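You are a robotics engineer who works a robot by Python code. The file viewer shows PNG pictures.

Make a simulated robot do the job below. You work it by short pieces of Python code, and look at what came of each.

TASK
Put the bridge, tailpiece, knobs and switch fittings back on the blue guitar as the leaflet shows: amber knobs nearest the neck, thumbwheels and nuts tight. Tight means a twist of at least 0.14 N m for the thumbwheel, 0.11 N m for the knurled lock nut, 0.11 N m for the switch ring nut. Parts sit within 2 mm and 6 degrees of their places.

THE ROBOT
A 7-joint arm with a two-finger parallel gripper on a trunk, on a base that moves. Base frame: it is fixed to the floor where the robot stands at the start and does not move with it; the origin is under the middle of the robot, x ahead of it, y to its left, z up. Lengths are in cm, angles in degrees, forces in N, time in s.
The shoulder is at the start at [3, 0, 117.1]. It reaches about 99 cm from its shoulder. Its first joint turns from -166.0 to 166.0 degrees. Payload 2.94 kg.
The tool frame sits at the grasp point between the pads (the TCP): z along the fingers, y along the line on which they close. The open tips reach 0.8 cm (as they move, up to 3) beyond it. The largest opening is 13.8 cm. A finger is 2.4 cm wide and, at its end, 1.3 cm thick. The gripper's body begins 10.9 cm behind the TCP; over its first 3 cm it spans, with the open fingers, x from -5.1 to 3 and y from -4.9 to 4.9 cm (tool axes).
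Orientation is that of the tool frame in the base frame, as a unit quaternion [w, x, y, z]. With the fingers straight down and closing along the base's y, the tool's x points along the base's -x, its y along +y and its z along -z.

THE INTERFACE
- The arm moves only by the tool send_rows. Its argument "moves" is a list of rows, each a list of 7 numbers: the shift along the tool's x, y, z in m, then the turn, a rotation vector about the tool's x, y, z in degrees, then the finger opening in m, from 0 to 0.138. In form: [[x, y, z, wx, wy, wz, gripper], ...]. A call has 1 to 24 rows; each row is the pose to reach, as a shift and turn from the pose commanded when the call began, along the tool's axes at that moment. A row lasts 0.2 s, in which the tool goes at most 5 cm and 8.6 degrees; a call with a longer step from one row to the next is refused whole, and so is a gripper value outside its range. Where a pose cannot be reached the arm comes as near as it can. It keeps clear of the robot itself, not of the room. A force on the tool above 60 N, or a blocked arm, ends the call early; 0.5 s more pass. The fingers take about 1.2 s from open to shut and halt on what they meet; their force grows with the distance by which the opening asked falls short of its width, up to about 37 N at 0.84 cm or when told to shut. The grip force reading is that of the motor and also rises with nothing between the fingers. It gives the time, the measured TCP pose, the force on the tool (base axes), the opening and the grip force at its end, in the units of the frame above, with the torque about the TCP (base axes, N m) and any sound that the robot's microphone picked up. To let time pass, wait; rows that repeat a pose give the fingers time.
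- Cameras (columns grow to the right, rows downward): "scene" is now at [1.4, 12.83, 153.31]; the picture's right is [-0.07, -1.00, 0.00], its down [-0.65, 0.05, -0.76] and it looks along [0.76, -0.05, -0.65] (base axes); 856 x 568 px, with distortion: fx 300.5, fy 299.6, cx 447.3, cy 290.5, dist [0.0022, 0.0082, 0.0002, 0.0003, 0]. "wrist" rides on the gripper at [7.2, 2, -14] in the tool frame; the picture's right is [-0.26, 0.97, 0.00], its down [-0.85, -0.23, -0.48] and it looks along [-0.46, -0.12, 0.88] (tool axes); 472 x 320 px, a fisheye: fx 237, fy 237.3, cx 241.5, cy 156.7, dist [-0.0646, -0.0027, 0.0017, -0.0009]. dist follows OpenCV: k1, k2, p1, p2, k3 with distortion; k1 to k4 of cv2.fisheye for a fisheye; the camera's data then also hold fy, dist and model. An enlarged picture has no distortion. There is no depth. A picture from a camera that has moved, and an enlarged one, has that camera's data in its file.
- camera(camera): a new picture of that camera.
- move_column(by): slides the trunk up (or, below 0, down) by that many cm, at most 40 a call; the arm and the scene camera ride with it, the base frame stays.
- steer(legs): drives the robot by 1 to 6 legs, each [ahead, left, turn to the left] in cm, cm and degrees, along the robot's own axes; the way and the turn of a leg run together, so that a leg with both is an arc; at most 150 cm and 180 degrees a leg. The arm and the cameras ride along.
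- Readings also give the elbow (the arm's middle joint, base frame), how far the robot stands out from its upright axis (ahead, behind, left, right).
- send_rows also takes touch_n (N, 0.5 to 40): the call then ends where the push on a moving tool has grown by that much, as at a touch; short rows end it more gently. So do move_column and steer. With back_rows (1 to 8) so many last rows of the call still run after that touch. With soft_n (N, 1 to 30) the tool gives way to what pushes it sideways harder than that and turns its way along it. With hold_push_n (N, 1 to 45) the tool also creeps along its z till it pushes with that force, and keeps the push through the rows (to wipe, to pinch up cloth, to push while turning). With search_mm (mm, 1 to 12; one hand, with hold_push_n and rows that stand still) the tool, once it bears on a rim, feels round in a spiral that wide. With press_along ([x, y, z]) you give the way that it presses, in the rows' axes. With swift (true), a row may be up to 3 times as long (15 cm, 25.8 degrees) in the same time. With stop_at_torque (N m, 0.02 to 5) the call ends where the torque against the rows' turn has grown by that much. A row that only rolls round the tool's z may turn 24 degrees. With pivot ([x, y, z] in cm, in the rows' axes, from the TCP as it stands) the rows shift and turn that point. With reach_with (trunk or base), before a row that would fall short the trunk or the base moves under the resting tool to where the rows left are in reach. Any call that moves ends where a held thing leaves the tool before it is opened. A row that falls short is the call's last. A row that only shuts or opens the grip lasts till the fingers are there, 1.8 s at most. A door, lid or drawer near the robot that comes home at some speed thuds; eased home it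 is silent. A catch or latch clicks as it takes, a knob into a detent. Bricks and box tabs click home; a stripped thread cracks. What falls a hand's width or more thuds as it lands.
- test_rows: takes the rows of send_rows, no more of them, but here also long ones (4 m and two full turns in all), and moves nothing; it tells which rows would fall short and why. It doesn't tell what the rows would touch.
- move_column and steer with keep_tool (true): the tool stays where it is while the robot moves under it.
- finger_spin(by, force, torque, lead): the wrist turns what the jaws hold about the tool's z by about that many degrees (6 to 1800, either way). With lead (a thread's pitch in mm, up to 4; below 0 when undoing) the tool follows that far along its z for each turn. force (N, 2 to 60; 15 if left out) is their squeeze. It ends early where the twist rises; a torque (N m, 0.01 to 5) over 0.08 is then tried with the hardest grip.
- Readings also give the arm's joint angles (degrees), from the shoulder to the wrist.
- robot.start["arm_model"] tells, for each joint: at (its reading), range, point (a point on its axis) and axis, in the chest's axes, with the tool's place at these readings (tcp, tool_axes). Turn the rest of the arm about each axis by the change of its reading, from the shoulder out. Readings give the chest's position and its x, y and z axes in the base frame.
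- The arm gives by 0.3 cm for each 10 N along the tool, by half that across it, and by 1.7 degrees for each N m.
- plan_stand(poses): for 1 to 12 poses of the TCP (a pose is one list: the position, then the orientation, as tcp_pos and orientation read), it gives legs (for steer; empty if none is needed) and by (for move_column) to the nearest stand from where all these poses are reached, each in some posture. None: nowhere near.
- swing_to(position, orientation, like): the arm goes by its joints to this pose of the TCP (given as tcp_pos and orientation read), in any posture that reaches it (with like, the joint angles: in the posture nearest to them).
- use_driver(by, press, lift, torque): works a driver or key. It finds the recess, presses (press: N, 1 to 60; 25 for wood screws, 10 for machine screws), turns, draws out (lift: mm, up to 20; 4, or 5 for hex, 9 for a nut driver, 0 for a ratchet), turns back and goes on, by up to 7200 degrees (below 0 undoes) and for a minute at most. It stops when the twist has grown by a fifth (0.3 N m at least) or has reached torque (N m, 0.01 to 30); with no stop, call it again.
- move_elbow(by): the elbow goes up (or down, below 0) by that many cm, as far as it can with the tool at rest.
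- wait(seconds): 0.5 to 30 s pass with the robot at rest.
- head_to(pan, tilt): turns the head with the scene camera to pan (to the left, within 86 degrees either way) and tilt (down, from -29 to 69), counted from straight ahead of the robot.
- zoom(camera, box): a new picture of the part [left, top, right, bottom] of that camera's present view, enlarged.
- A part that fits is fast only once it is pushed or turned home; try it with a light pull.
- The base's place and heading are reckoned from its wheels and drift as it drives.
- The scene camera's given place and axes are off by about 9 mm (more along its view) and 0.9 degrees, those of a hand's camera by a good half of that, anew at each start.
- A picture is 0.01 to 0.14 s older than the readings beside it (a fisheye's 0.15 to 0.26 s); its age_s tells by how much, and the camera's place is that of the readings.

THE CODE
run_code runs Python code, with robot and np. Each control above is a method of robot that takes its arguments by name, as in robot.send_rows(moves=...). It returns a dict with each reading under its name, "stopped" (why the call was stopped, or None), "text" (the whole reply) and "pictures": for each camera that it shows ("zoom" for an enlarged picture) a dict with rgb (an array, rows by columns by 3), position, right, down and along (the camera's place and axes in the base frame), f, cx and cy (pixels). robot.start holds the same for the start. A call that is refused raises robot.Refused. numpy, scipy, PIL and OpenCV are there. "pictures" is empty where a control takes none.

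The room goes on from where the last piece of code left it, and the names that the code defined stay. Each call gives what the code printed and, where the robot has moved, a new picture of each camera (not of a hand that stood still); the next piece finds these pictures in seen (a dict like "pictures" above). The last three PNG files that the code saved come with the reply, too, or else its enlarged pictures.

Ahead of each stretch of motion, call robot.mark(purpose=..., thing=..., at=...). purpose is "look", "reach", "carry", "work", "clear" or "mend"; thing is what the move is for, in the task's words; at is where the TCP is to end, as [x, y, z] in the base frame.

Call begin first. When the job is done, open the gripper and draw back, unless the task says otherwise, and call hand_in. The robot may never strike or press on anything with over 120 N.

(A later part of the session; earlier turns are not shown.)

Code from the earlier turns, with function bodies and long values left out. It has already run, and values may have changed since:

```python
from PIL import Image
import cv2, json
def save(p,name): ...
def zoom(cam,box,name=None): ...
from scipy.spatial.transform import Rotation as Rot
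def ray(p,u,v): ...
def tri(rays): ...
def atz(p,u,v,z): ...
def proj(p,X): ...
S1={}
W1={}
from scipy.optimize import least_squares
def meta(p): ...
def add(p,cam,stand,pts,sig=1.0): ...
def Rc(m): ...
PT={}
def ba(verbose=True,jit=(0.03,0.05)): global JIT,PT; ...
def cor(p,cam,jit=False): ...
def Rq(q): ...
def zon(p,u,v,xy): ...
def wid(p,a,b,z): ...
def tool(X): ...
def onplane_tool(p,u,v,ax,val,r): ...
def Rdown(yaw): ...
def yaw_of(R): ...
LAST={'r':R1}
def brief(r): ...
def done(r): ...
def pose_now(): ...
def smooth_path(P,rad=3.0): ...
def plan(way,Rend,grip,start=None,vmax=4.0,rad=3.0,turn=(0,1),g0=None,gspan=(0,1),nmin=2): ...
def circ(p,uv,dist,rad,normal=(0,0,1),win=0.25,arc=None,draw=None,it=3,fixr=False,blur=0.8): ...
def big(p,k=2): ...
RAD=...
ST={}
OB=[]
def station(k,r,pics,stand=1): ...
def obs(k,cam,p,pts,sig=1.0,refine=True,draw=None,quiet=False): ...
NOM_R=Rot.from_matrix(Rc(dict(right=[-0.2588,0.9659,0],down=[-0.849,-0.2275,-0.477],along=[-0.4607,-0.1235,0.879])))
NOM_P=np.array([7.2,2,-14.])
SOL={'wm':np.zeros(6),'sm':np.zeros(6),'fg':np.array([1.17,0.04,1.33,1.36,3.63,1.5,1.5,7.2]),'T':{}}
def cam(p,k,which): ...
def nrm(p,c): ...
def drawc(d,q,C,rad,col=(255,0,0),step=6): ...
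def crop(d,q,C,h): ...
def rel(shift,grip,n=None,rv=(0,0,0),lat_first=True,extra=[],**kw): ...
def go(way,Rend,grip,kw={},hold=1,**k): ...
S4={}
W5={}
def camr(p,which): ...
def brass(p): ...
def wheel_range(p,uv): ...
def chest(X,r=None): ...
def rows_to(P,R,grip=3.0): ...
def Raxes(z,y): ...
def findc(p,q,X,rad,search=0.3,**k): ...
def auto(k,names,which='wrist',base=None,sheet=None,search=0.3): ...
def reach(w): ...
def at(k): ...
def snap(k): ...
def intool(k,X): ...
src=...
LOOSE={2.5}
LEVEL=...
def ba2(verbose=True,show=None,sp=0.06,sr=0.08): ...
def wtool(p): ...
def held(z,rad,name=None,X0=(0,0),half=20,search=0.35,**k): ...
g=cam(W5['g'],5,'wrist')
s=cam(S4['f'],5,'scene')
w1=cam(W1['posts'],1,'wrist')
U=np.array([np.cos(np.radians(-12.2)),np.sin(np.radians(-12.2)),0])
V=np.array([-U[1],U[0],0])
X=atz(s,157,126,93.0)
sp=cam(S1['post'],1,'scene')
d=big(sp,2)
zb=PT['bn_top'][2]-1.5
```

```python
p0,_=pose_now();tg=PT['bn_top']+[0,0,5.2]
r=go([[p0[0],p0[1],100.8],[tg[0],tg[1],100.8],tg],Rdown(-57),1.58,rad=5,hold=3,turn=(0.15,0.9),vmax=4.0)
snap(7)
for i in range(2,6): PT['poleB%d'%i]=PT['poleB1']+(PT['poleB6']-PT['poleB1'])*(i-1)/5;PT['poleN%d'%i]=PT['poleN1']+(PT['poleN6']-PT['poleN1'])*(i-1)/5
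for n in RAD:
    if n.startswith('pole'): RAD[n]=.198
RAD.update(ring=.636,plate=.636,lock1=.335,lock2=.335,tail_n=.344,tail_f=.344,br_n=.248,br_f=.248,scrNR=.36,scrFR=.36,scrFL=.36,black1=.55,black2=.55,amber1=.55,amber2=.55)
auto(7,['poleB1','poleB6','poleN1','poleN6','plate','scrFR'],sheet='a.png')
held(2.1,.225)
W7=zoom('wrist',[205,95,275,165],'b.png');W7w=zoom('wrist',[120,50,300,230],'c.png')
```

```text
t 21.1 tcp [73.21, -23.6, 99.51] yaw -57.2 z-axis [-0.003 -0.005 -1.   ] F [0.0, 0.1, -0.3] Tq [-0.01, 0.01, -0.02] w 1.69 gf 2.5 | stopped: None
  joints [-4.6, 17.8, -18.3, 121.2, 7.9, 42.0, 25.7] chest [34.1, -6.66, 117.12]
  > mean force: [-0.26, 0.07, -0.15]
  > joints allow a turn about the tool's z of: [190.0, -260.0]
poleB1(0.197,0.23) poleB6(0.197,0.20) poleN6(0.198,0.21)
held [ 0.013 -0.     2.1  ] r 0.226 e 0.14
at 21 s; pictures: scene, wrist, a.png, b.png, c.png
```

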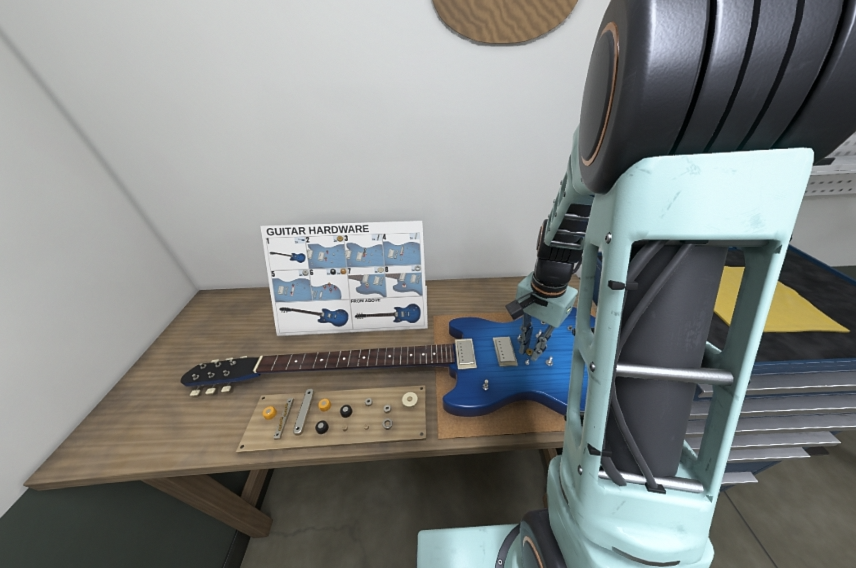

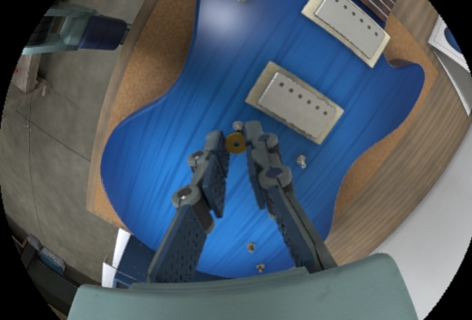

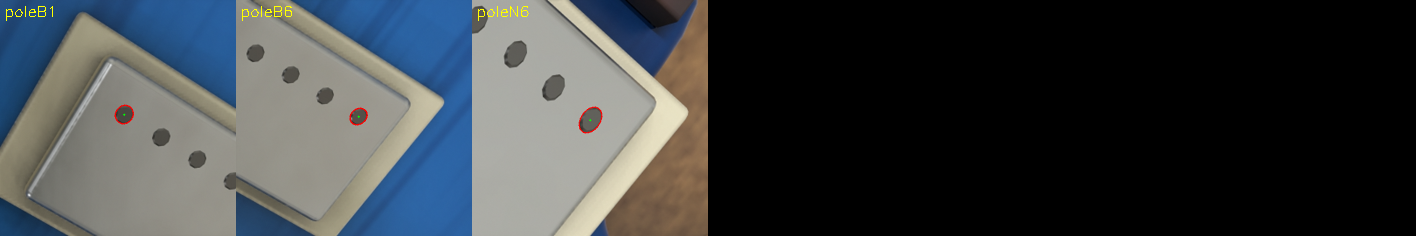

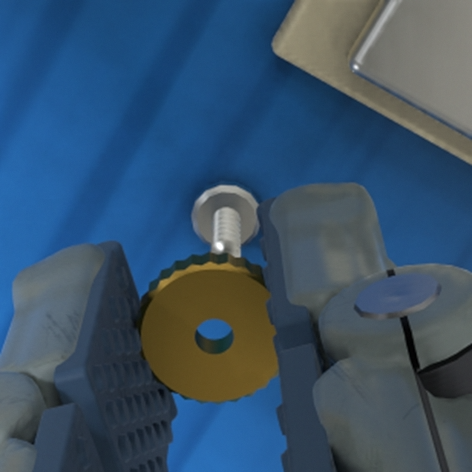

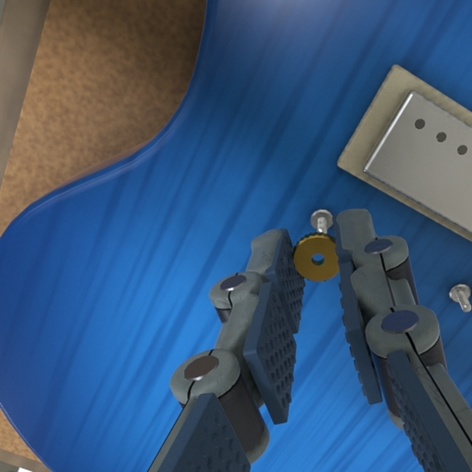

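```python
ZB=92.67
for n,t,h in [('bn_fl','bn_top',.15),('bf_fl','bf_top',.15),('tn_fl','tn_top',.3),('tf_fl','tf_top',.3)]: PT[n]=np.array([*PT[t][:2],ZB+h])
def sheet(names,which='wrist',name='a.png',k=None,half=59):
    """4x crops round the predicted places; returns a function that turns sheet pixels into observations"""
    full=robot.camera(camera=which)['pictures'][which];full=camr(full,which) if k is None else cam(full,k,which);tiles=[];info={}
    for i,n in enumerate(names):
        uv=proj(full,PT[n]);H,Wd=full['rgb'].shape[:2];uv=np.clip(uv,12,[Wd-12,H-12])
        p=zoom(which,[uv[0]-12,uv[1]-12,uv[0]+12,uv[1]+12]);q=camr(p,which) if k is None else cam(p,k,which)
        c=proj(q,PT[n]);x0,y0=[int(np.clip(round(a)-half,0,m-2*half)) for a,m in zip(c,p['rgb'].shape[1::-1])]
        s=472/(2*half);t=cv2.resize(p['rgb'][y0:y0+2*half,x0:x0+2*half],(472,472),interpolation=cv2.INTER_CUBIC)
        cv2.drawMarker(t,(int((c[0]-x0)*s),int((c[1]-y0)*s)),(255,0,0),cv2.MARKER_CROSS,9,1);cv2.putText(t,n,(4,16),0,.6,(255,255,0),1)
        tiles.append(t);info[n]=(meta(p),x0,y0,s,472*(i%3),472*(i//3))
    while len(tiles)%3: tiles.append(np.zeros_like(tiles[0]))
    Image.fromarray(np.vstack([np.hstack(tiles[i:i+3]) for i in range(0,len(tiles),3)])).save(name)
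    def click(kk,pts,sig=1.0):
        for n,(u,v) in pts.items():
            m,x0,y0,s,ox,oy=info[n];OB.append((kk,which,(m['f'],m['cx'],m['cy']),n,x0+(u-ox)/s,y0+(v-oy)/s,sig*max(1,m['f']/2500)))
    return click
click7=sheet(['bn_fl','bf_top','p3','p4','bf_fl'])
click7s=sheet(['bn_fl','bn_top','tn_fl'],'scene','b.png')
S7=zoom('scene',[505,335,565,375],'c.png')
```

```text
at 21 s; pictures: a.png, b.png, c.png
```

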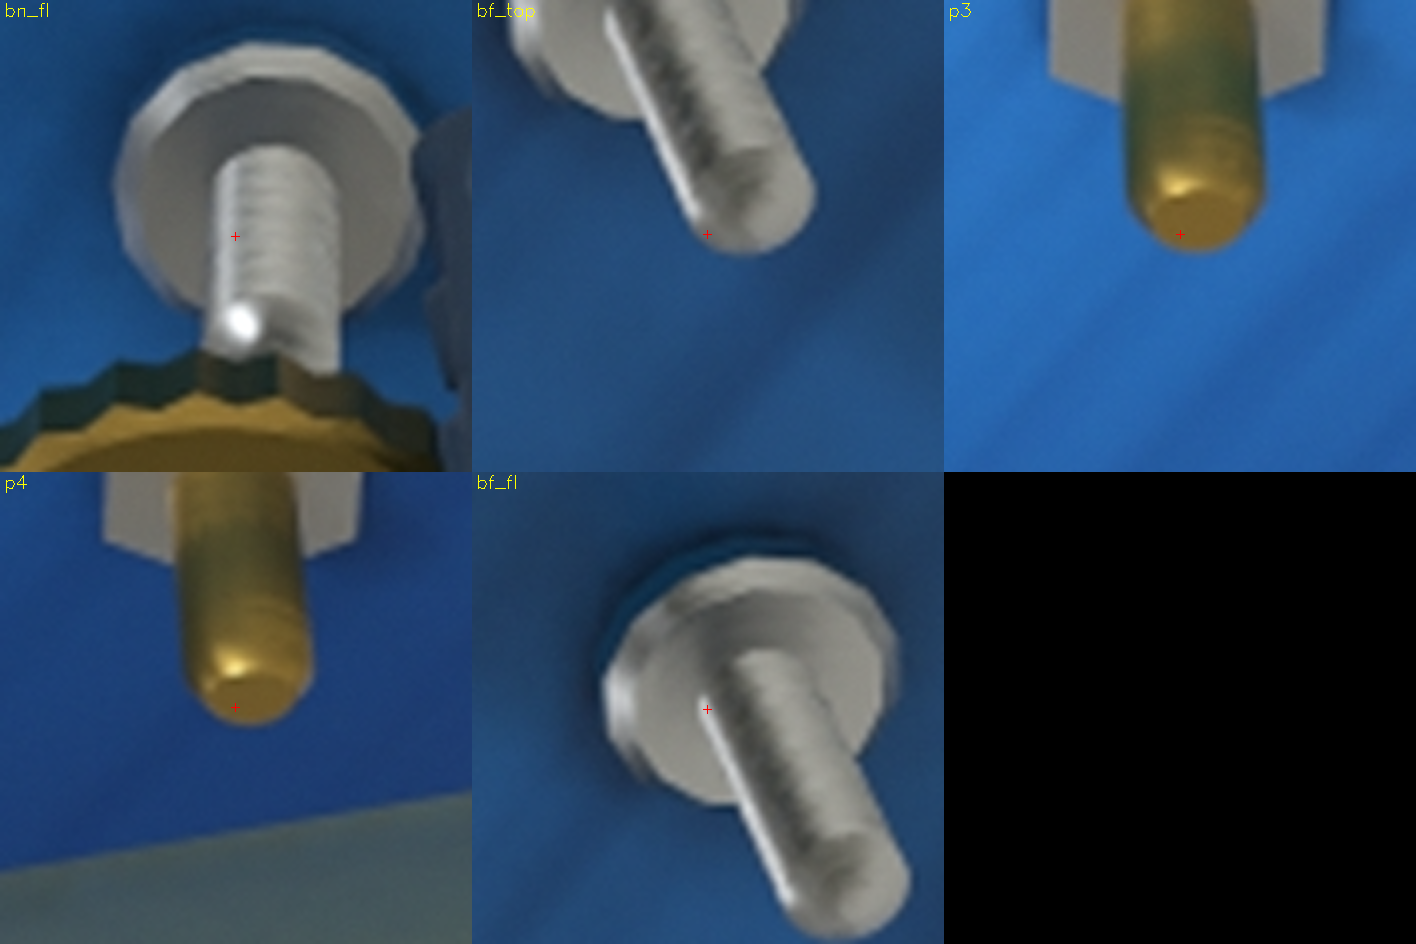

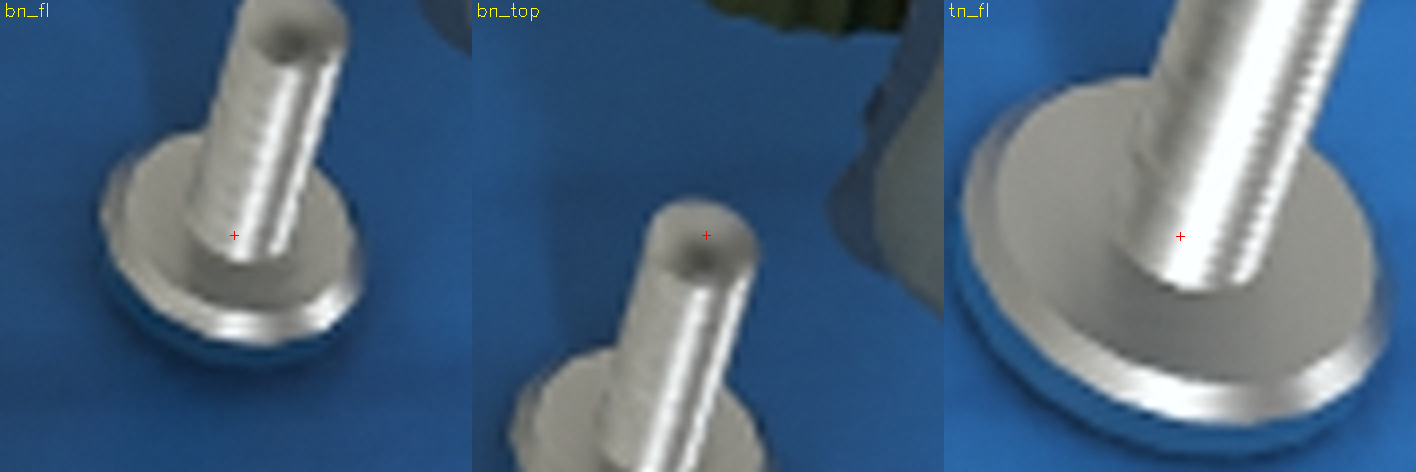

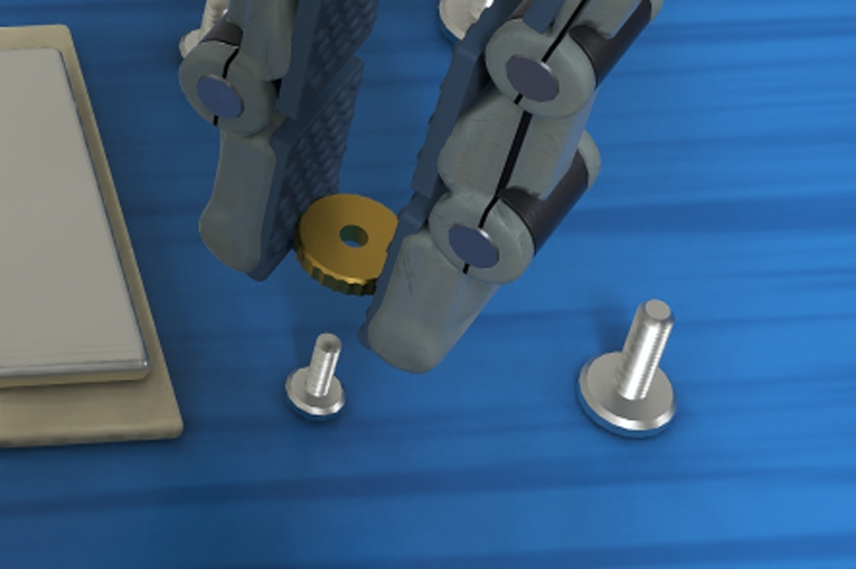

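```python
click7(7,dict(bn_fl=(276,203),bf_fl=(759.5,696.5),p3=(1199,222),p4=(252,700)),0.8)
click7s(7,dict(bn_fl=(237.5,220),tn_fl=(1186.5,230)),0.6)
obs(5,'scene',S4['f'],dict(bf_fl=(263.5,145.5),bn_fl=(345,401.5),tf_fl=(471.5,118),tn_fl=(581,400.5)),0.8)
obs(7,'scene',S7,{'@L pin1':(220,97),'@R pin1':(474,248),'@R pin2':(532,80),'tn_top':(658,310)},0.8)
obs(7,'wrist',W7,{'@L pin1':(398,294)},1.5)
obs(7,'wrist',W7w,{'@R pin1':(233,282.5),'@R pin2':(202,367.5),'@L pin2':(398.5,321.5)},1.0)
auto(7,['ring','lock1','amber2','scrNR','scrFR','scrFL','plate','poleB1','poleB6','poleN1','poleN6'],'scene')
LEVEL+=[['bn_fl','bf_fl'],['tn_fl','tf_fl']]
ba2(show=['bn_fl','bn_top','bf_fl','bf_top','tn_top','poleB1','p3','p4'])
print(intool(7,PT['bn_fl']),intool(7,PT['bn_top']),intool(7,PT['bn_fl']+[0,0,1.4]),at(7)[1].apply([0,0,1]))
print('wheel by scene',onplane_tool(cam(S7,7,'scene'),354,236,2,2.1,dict(orientation=at(7)[1].as_quat()[[3,0,1,2]],tcp_pos=at(7)[0])))
```

```text
ring(0.635,0.10) lock1(0.335,0.09) amber2(0.549,0.16) scrNR(0.360,0.19) scrFR(0.360,0.09) scrFL(0.358,0.16) plate(0.634,0.09) poleB1(0.197,0.17) poleB6(0.197,0.17) poleN1(0.198,0.10) poleN6(0.197,0.09)
wm [ 0.293  0.33  -0.094 -0.314  0.168  0.463] [0.03  0.018 0.062 0.067 0.066 0.056]
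sm [-0.116  1.193 -0.364 -0.122 -0.743 -0.494] drift [-0.276  0.051 -0.139]
fg [1.19  0.047 1.335 1.376 3.637 1.358 1.478 7.668] rms 0.42666883516767806
st 2.5 [70.146 14.414 96.774] J [-0.052  0.07   0.406 -0.182 -0.08  -0.012] reach 2.883 w 3.02
st 5 [ 71.284   1.012 102.028] J [-0.009  0.004 -0.001 -0.043  0.006 -0.04 ] reach 2.771 w 1.14
st 6 [71.059 18.874 92.293] J [ 0.051 -0.03   0.032 -0.044 -0.023  0.003] reach 2.900 w 1.69
st 7 [ 73.23  -23.591  99.451] J [-0.018 -0.047 -0.037  0.025 -0.013  0.051] reach 2.808 w 1.69
bf_fl [ 80.647 -25.403  92.929] [0.056 0.059 0.091] 2
bf_top [ 80.625 -25.392  94.228] [0.06  0.067 0.087] 5
bn_fl [ 73.426 -23.854  92.931] [0.046 0.053 0.09 ] 2
bn_top [ 73.421 -23.865  94.229] [0.051 0.06  0.087] 5
p3 [ 80.122 -39.829  93.806] [0.065 0.088 0.091] 4
p4 [ 83.234 -44.388  93.804] [0.074 0.101 0.092] 4
poleB1 [ 75.738 -18.726  93.577] [0.042 0.045 0.077] 4
tn_top [ 71.947 -28.858  95.108] [0.052 0.064 0.084] 5
big 0 wrist lock2 [0.723 3.654]
big 7 wrist @R pin2 [-3.149 -0.402]
big 7 wrist @L pin2 [ 2.515 -1.035]
[-0.31   0.045  6.521] [-0.32   0.031  5.223] [-0.314  0.04   5.121] [-0.002 -0.004 -1.   ]
wheel by scene [0.003 0.017 2.1  ]
at 21 s; pictures: 207_zoom.png, 208_zoom.png, 209_zoom.png
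```

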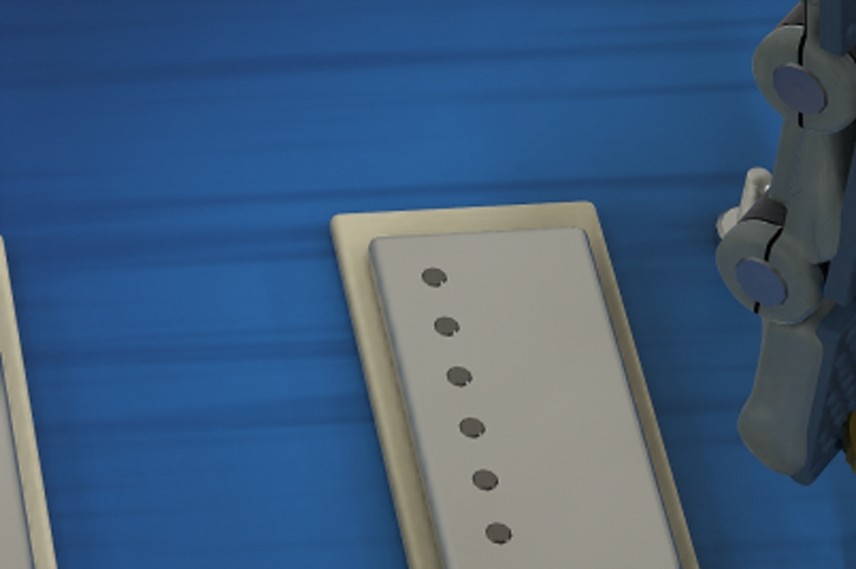

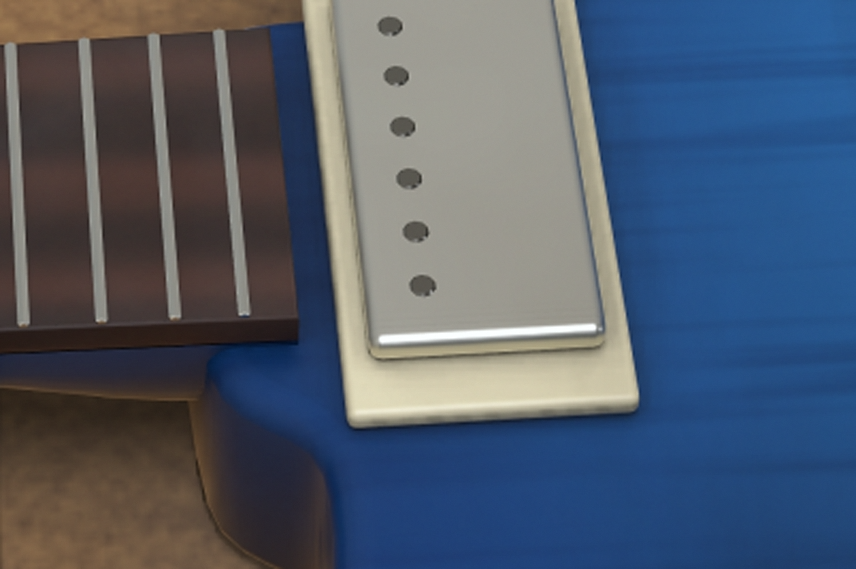

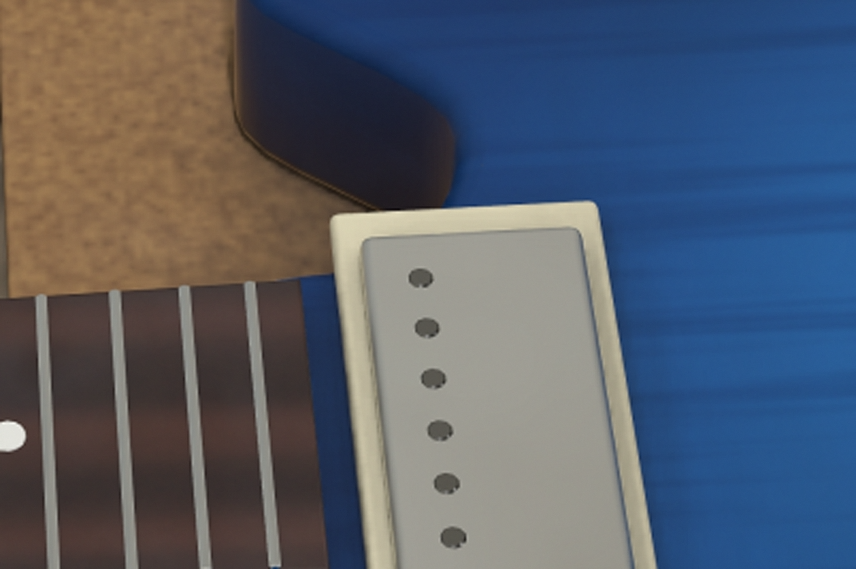

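```python
r=rel([-0.327,0.03,2.35],1.58,extra=[1.58]*2)
snap(8)
auto(8,['poleB1','poleB6','poleN6','poleN1'])
click8=sheet(['p3','p4','bf_fl'])
S8=zoom('scene',[505,335,565,375],'c.png')
held(2.1,.225,'b.png')
```

```text
t 22.4 tcp [73.44, -23.98, 97.11] yaw -57.2 z-axis [-0.003 -0.005 -1.   ] F [-0.6, 0.1, -0.5] Tq [0.0, -0.04, -0.05] w 1.69 gf 3.5 | stopped: None
  joints [-3.4, 21.1, -17.4, 121.5, 9.6, 38.6, 24.0] chest [34.1, -6.66, 117.12]
  > mean force: [0.42, -0.24, -0.11]
  > joints allow a turn about the tool's z of: [190.0, -260.0]
poleB1(0.197,0.26) poleB6(0.197,0.23) poleN6(0.198,0.20)
held [0.011 0.001 2.1  ] r 0.225 e 0.13
at 22 s; pictures: scene, wrist, a.png, c.png, b.png
```

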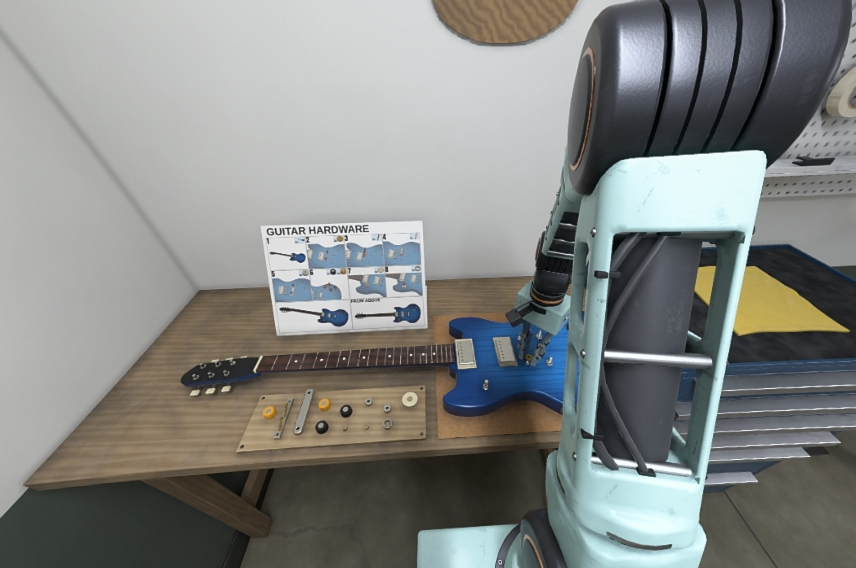

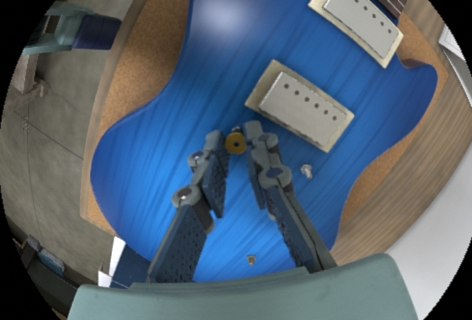

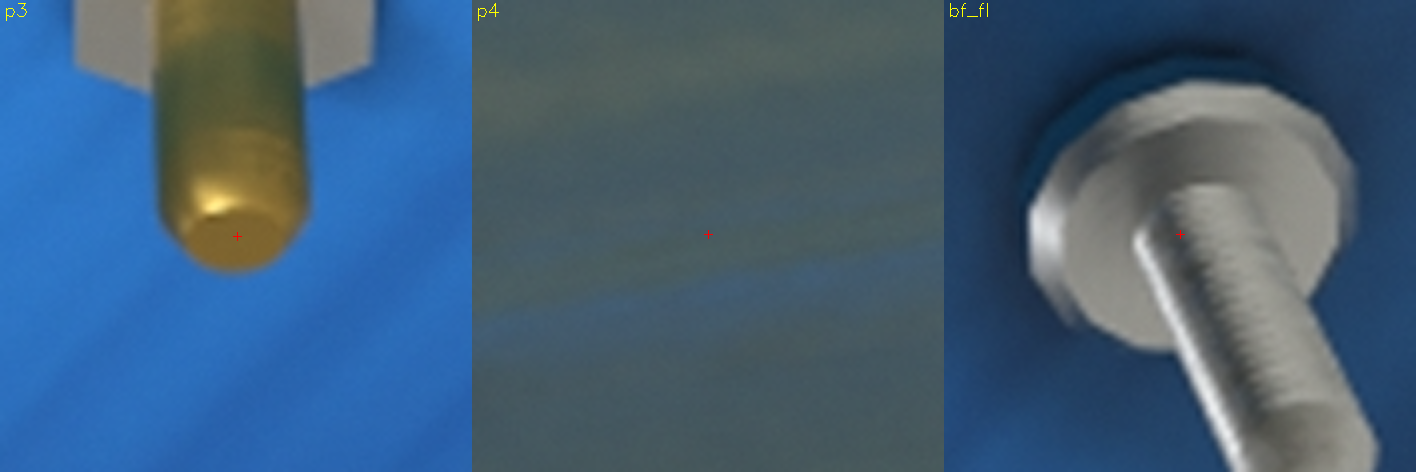

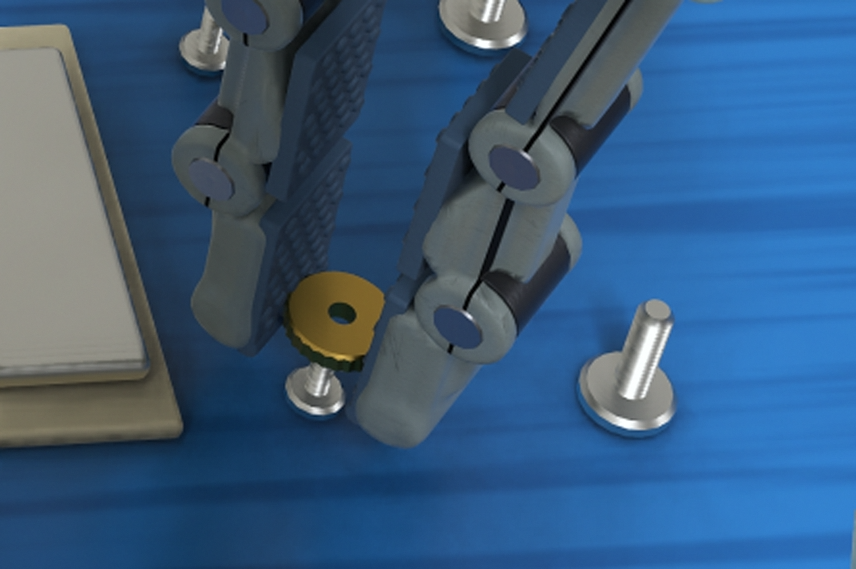

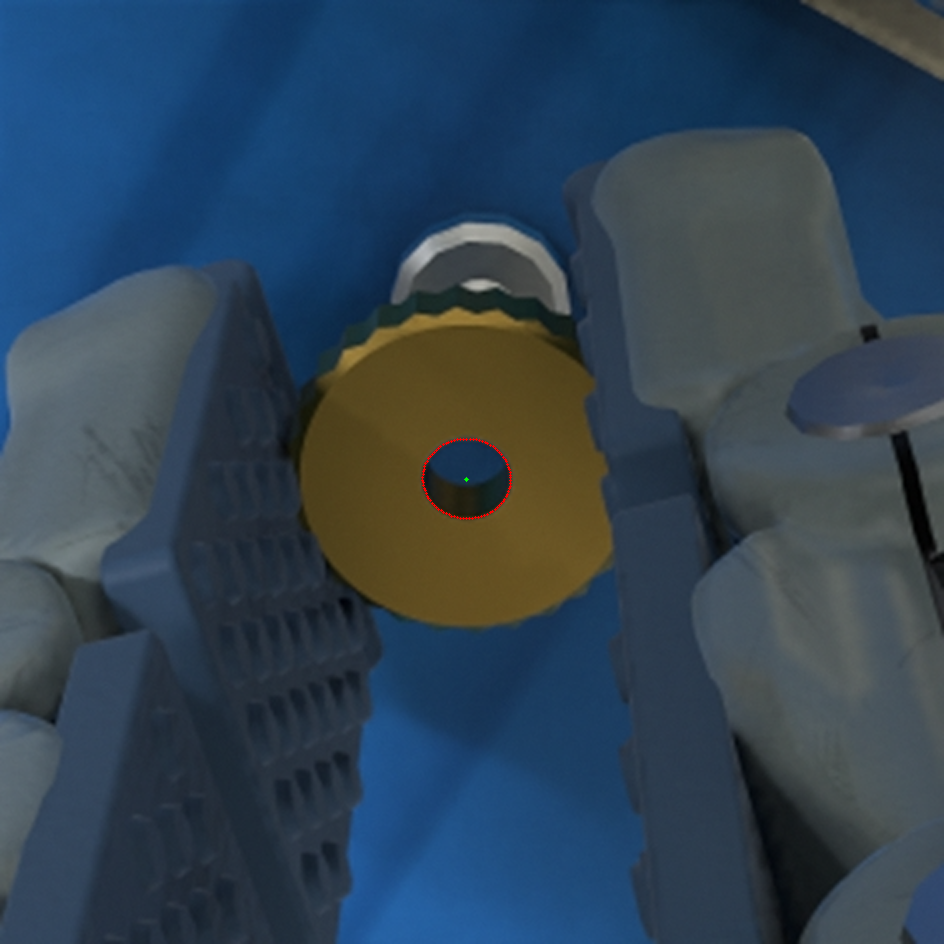

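```python
click8(8,dict(p3=(235,241),bf_fl=(1200,233.5)),0.8)
obs(8,'scene',S8,{'@L pin1':(211,179),'@R pin1':(457,328),'@R pin2':(514,168),'tn_top':(658,310)},0.8)
auto(8,['scrNR','scrFL','poleB1','poleB6','poleN1'],'scene')
ba2(show=[])
print(intool(8,PT['bn_fl']),intool(8,PT['bn_fl']+[0,0,1.4]))
Image.fromarray(np.zeros((8,8,3),np.uint8)).save('a.png')
```

```text
scrNR(0.360,0.19) scrFL(0.357,0.16) poleB1(0.196,0.17) poleB6(0.196,0.18) poleN1(0.198,0.09)
wm [ 0.294  0.328 -0.088 -0.327  0.173  0.454] [0.028 0.017 0.061 0.063 0.063 0.054]
sm [-0.129  1.197 -0.363 -0.11  -0.737 -0.503] drift [-0.281  0.058 -0.14 ]
fg [1.19  0.046 1.337 1.373 3.639 1.362 1.476 7.667] rms 0.4204064394665854
st 5 [ 71.288   1.013 102.042] J [-0.006  0.006  0.013 -0.05   0.002 -0.048] reach 2.766 w 1.14
st 6 [71.064 18.871 92.304] J [ 0.057 -0.033  0.043 -0.047 -0.022 -0.002] reach 2.900 w 1.69
st 7 [ 73.236 -23.586  99.473] J [-0.012 -0.042 -0.016  0.025 -0.027  0.035] reach 2.804 w 1.69
st 8 [ 73.413 -23.932  97.048] J [-0.016 -0.002 -0.068  0.002  0.024  0.042] reach 2.762 w 1.69
big 0 wrist lock2 [0.724 3.659]
big 7 wrist @R pin2 [-3.177 -0.441]
[0.063 0.079 4.093] [0.061 0.073 2.693]
at 22 s; pictures: a.png
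```

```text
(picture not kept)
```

```python
def rows_(L,grip): return [[float(x)/100,float(y)/100,float(z)/100,0,0,0,grip/100] for x,y,z in L]
L=[(0.05,0.07,0.0),(0.05,0.07,0.05)]+[(0.05,0.07,z) for z in np.arange(0.15,1.16,0.125)]
r=done(robot.send_rows(moves=rows_(L+[L[-1]],1.58),touch_n=2.5))
S9=zoom('scene',[505,335,565,375],'c.png')
held(2.1,.225,'b.png')
```

```text
t 25.0 tcp [73.46, -23.85, 95.92] yaw -57.2 z-axis [-0.003 -0.005 -1.   ] F [0.5, 0.0, 0.2] Tq [-0.04, 0.04, 0.01] w 1.69 gf 3.2 | stopped: None
  joints [-3.1, 22.5, -16.9, 121.9, 10.3, 36.9, 23.5] chest [34.11, -6.66, 117.12]
  > joints allow a turn about the tool's z of: [190.0, -260.0]
held [0.008 0.006 2.1  ] r 0.219 e 0.39
at 25 s; pictures: scene, wrist, c.png, b.png
```

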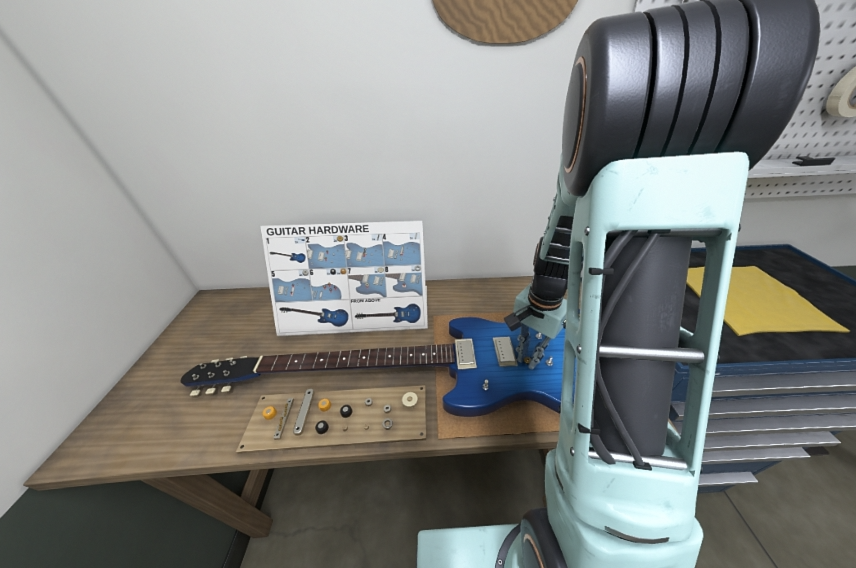

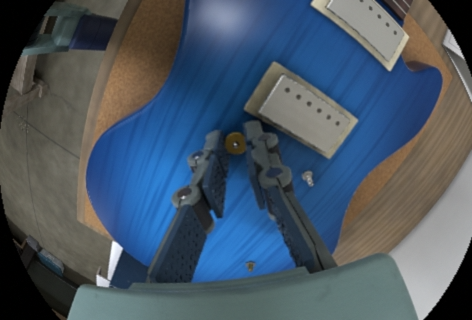

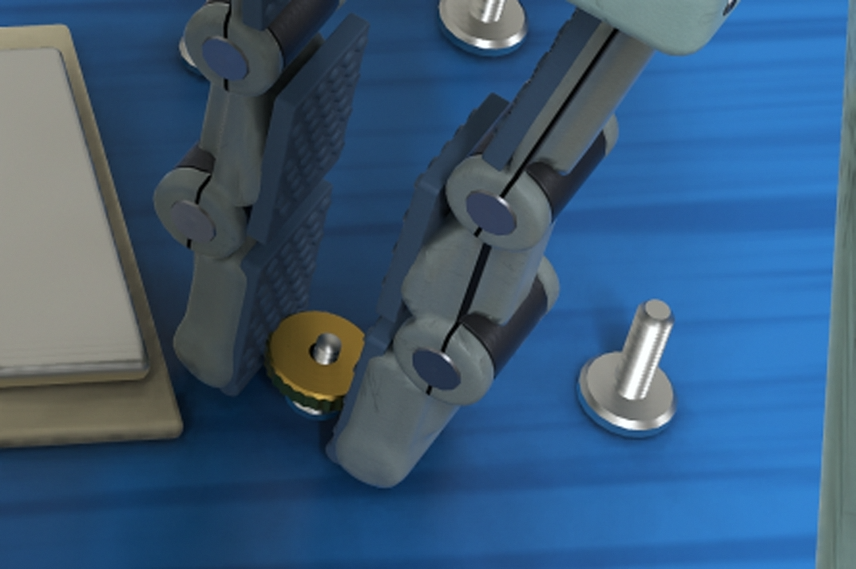

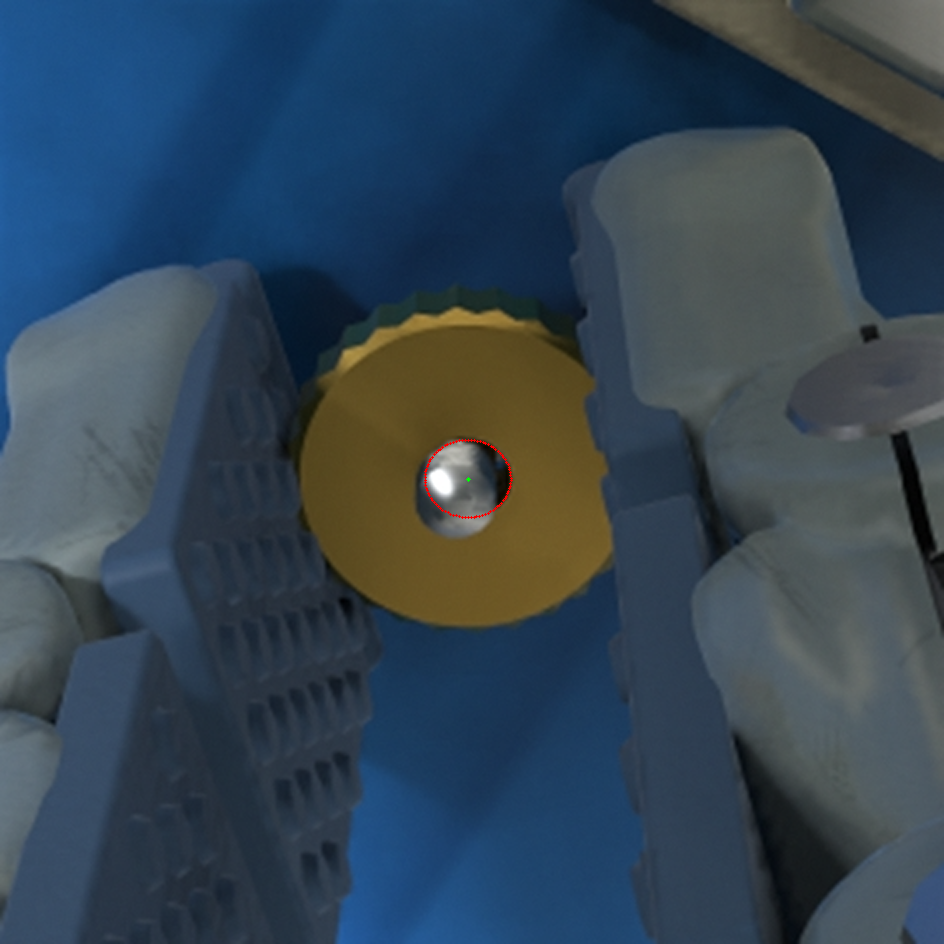

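```python
robot.mark(purpose='work',thing='thumbwheel',at=LAST['r']['tcp_pos'])
r=done(robot.send_rows(moves=rows_([(0,-0.02,0)]*3,2.4)))
snap(9)
auto(9,['poleB1','poleB6','poleN6','poleN1'])
auto(9,['scrNR','scrFL','poleB1','poleB6','poleN1'],'scene')
click9=sheet(['bf_fl'])
S9=zoom('scene',[505,335,565,375],'c.png')
W9=zoom('wrist',[215,122,255,162]);Image.fromarray(big(W9)).save('b.png')
```

```text
t 26.0 tcp [73.43, -23.87, 95.97] yaw -57.2 z-axis [-0.003 -0.005 -1.   ] F [-0.8, -0.7, 0.5] Tq [-0.01, 0.02, 0.0] w 2.47 gf 0.0 | stopped: None
  joints [-3.0, 22.4, -16.9, 121.9, 10.3, 37.0, 23.4] chest [34.09, -6.66, 117.12]
  > mean force: [-0.89, -0.6, 1.22]
  > joints allow a turn about the tool's z of: [190.0, -260.0]
poleB1(0.196,0.15) poleB6(0.197,0.25) poleN6(0.197,0.19)
scrNR(0.360,0.19) scrFL(0.357,0.17) poleB1(0.197,0.17) poleB6(0.196,0.13) poleN1(0.197,0.10)
at 26 s; pictures: scene, wrist, a.png, c.png, b.png
```

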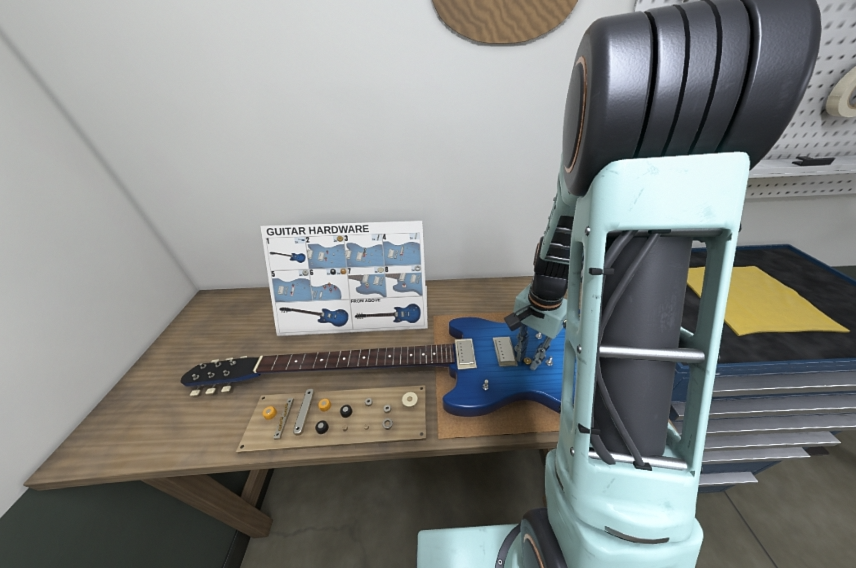

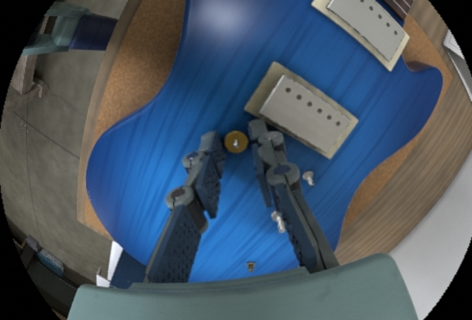

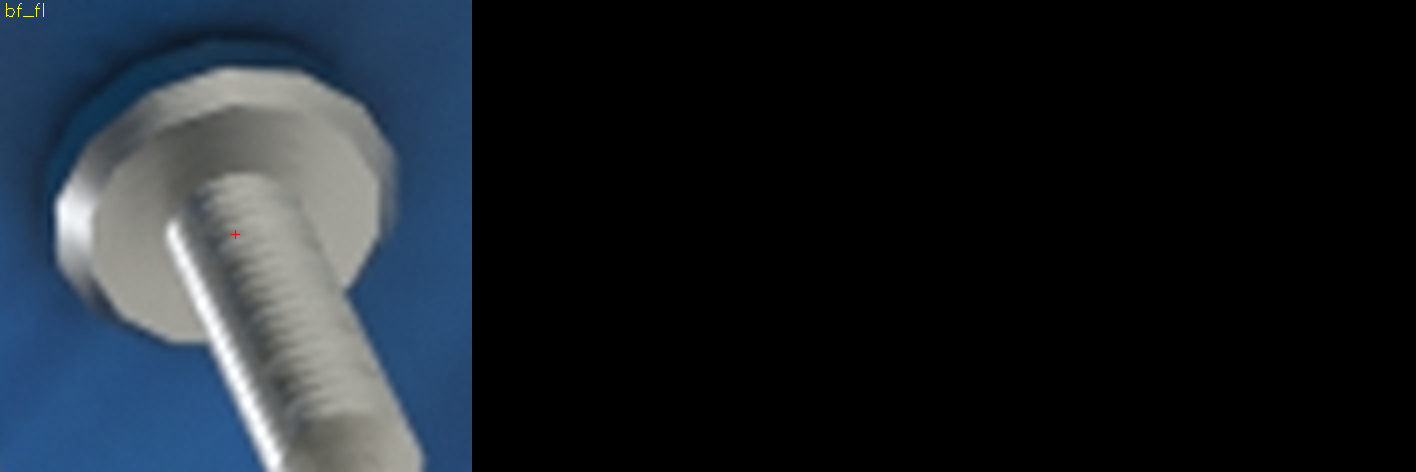

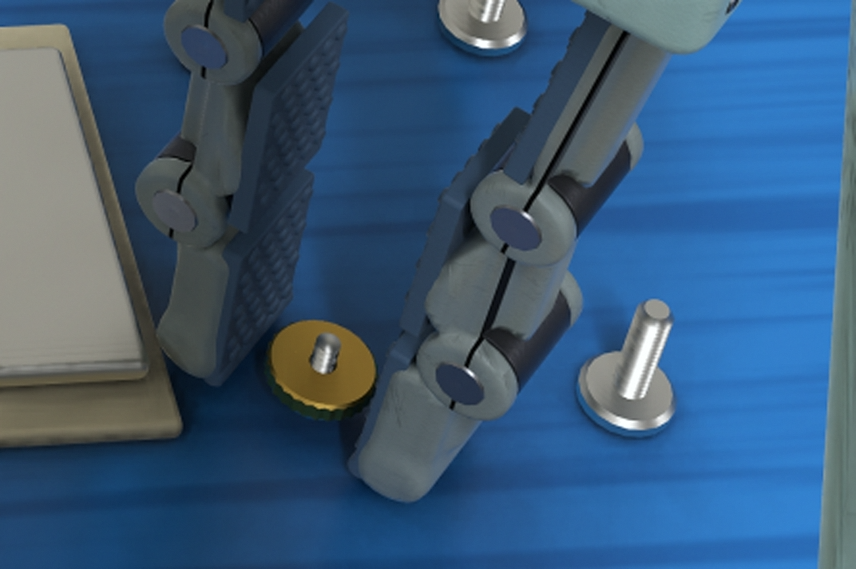

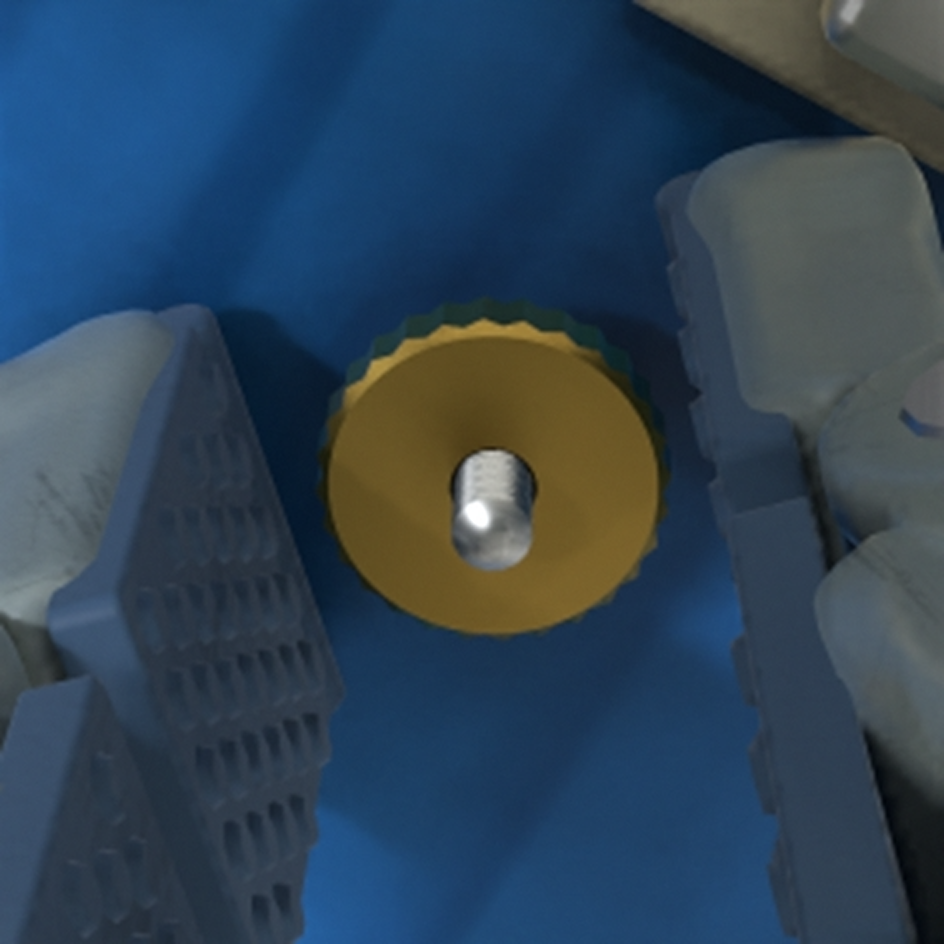

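```python
click9(9,dict(bf_fl=(237,224.5)),0.8)
obs(9,'scene',S9,{'@L pin1':(175,211),'@R pin1':(459,383),'@R pin2':(516,228),'@L pin2':(204,46),'tn_top':(658,310)},0.8)
ba2(show=['bn_fl'])
print(intool(9,PT['bn_fl']))
def height_on(xy,z0,rad,k,which='scene',arc=None,name=None,search=0.2):
    full=robot.camera(camera=which)['pictures'][which];X=np.array([xy[0],xy[1],z0]);uv=proj(cam(full,k,which),X)
    p=zoom(which,[uv[0]-12,uv[1]-12,uv[0]+12,uv[1]+12]);q=cam(p,k,which);d=big(p,2)
    c,r_,e=findc(p,q,X,rad,search=search,draw=d,arc=arc)
    if name: Image.fromarray(d).save(name)
    z=zon(q,c[0]+.4,c[1]+.4,xy);print(which,'top z',z,'r %.3f e %.2f'%(r_,e));return z[0]
height_on(PT['bn_fl'],93.45,.84,9,'scene',arc=[(180,360)],name='a.png')
height_on(PT['bn_fl'],93.45,.84,9,'wrist',name='b.png')
```

```text
wm [ 0.291  0.326 -0.089 -0.319  0.175  0.455] [0.028 0.016 0.061 0.061 0.061 0.053]
sm [-0.142  1.191 -0.363 -0.118 -0.725 -0.499] drift [-0.284  0.047 -0.135]
fg [1.19  0.046 1.338 1.37  3.643 1.363 1.474 7.67 ] rms 0.4213291034806829
st 6 [71.063 18.872 92.302] J [ 0.056 -0.032  0.041 -0.048 -0.022 -0.009] reach 2.900 w 1.69
st 7 [ 73.231 -23.588  99.467] J [-0.017 -0.044 -0.021  0.02  -0.032  0.03 ] reach 2.803 w 1.69
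st 8 [ 73.409 -23.934  97.042] J [-0.021 -0.004 -0.073 -0.002  0.021  0.039] reach 2.764 w 1.69
st 9 [ 73.442 -23.845  96.   ] J [0.019 0.002 0.013 0.016 0.005 0.022] reach 2.837 w 2.47
bn_fl [ 73.428 -23.853  92.95 ] [0.036 0.042 0.085] 2
big 0 wrist lock2 [0.722 3.659]
big 7 wrist @R pin2 [-3.124 -0.456]
[ 0.007 -0.005  3.05 ]
scene top z (np.float64(93.665), np.float64(0.001)) r 0.852 e 0.09
wrist top z (np.float64(93.648), np.float64(0.011)) r 0.862 e 0.13
at 26 s; pictures: a.png, b.png
```

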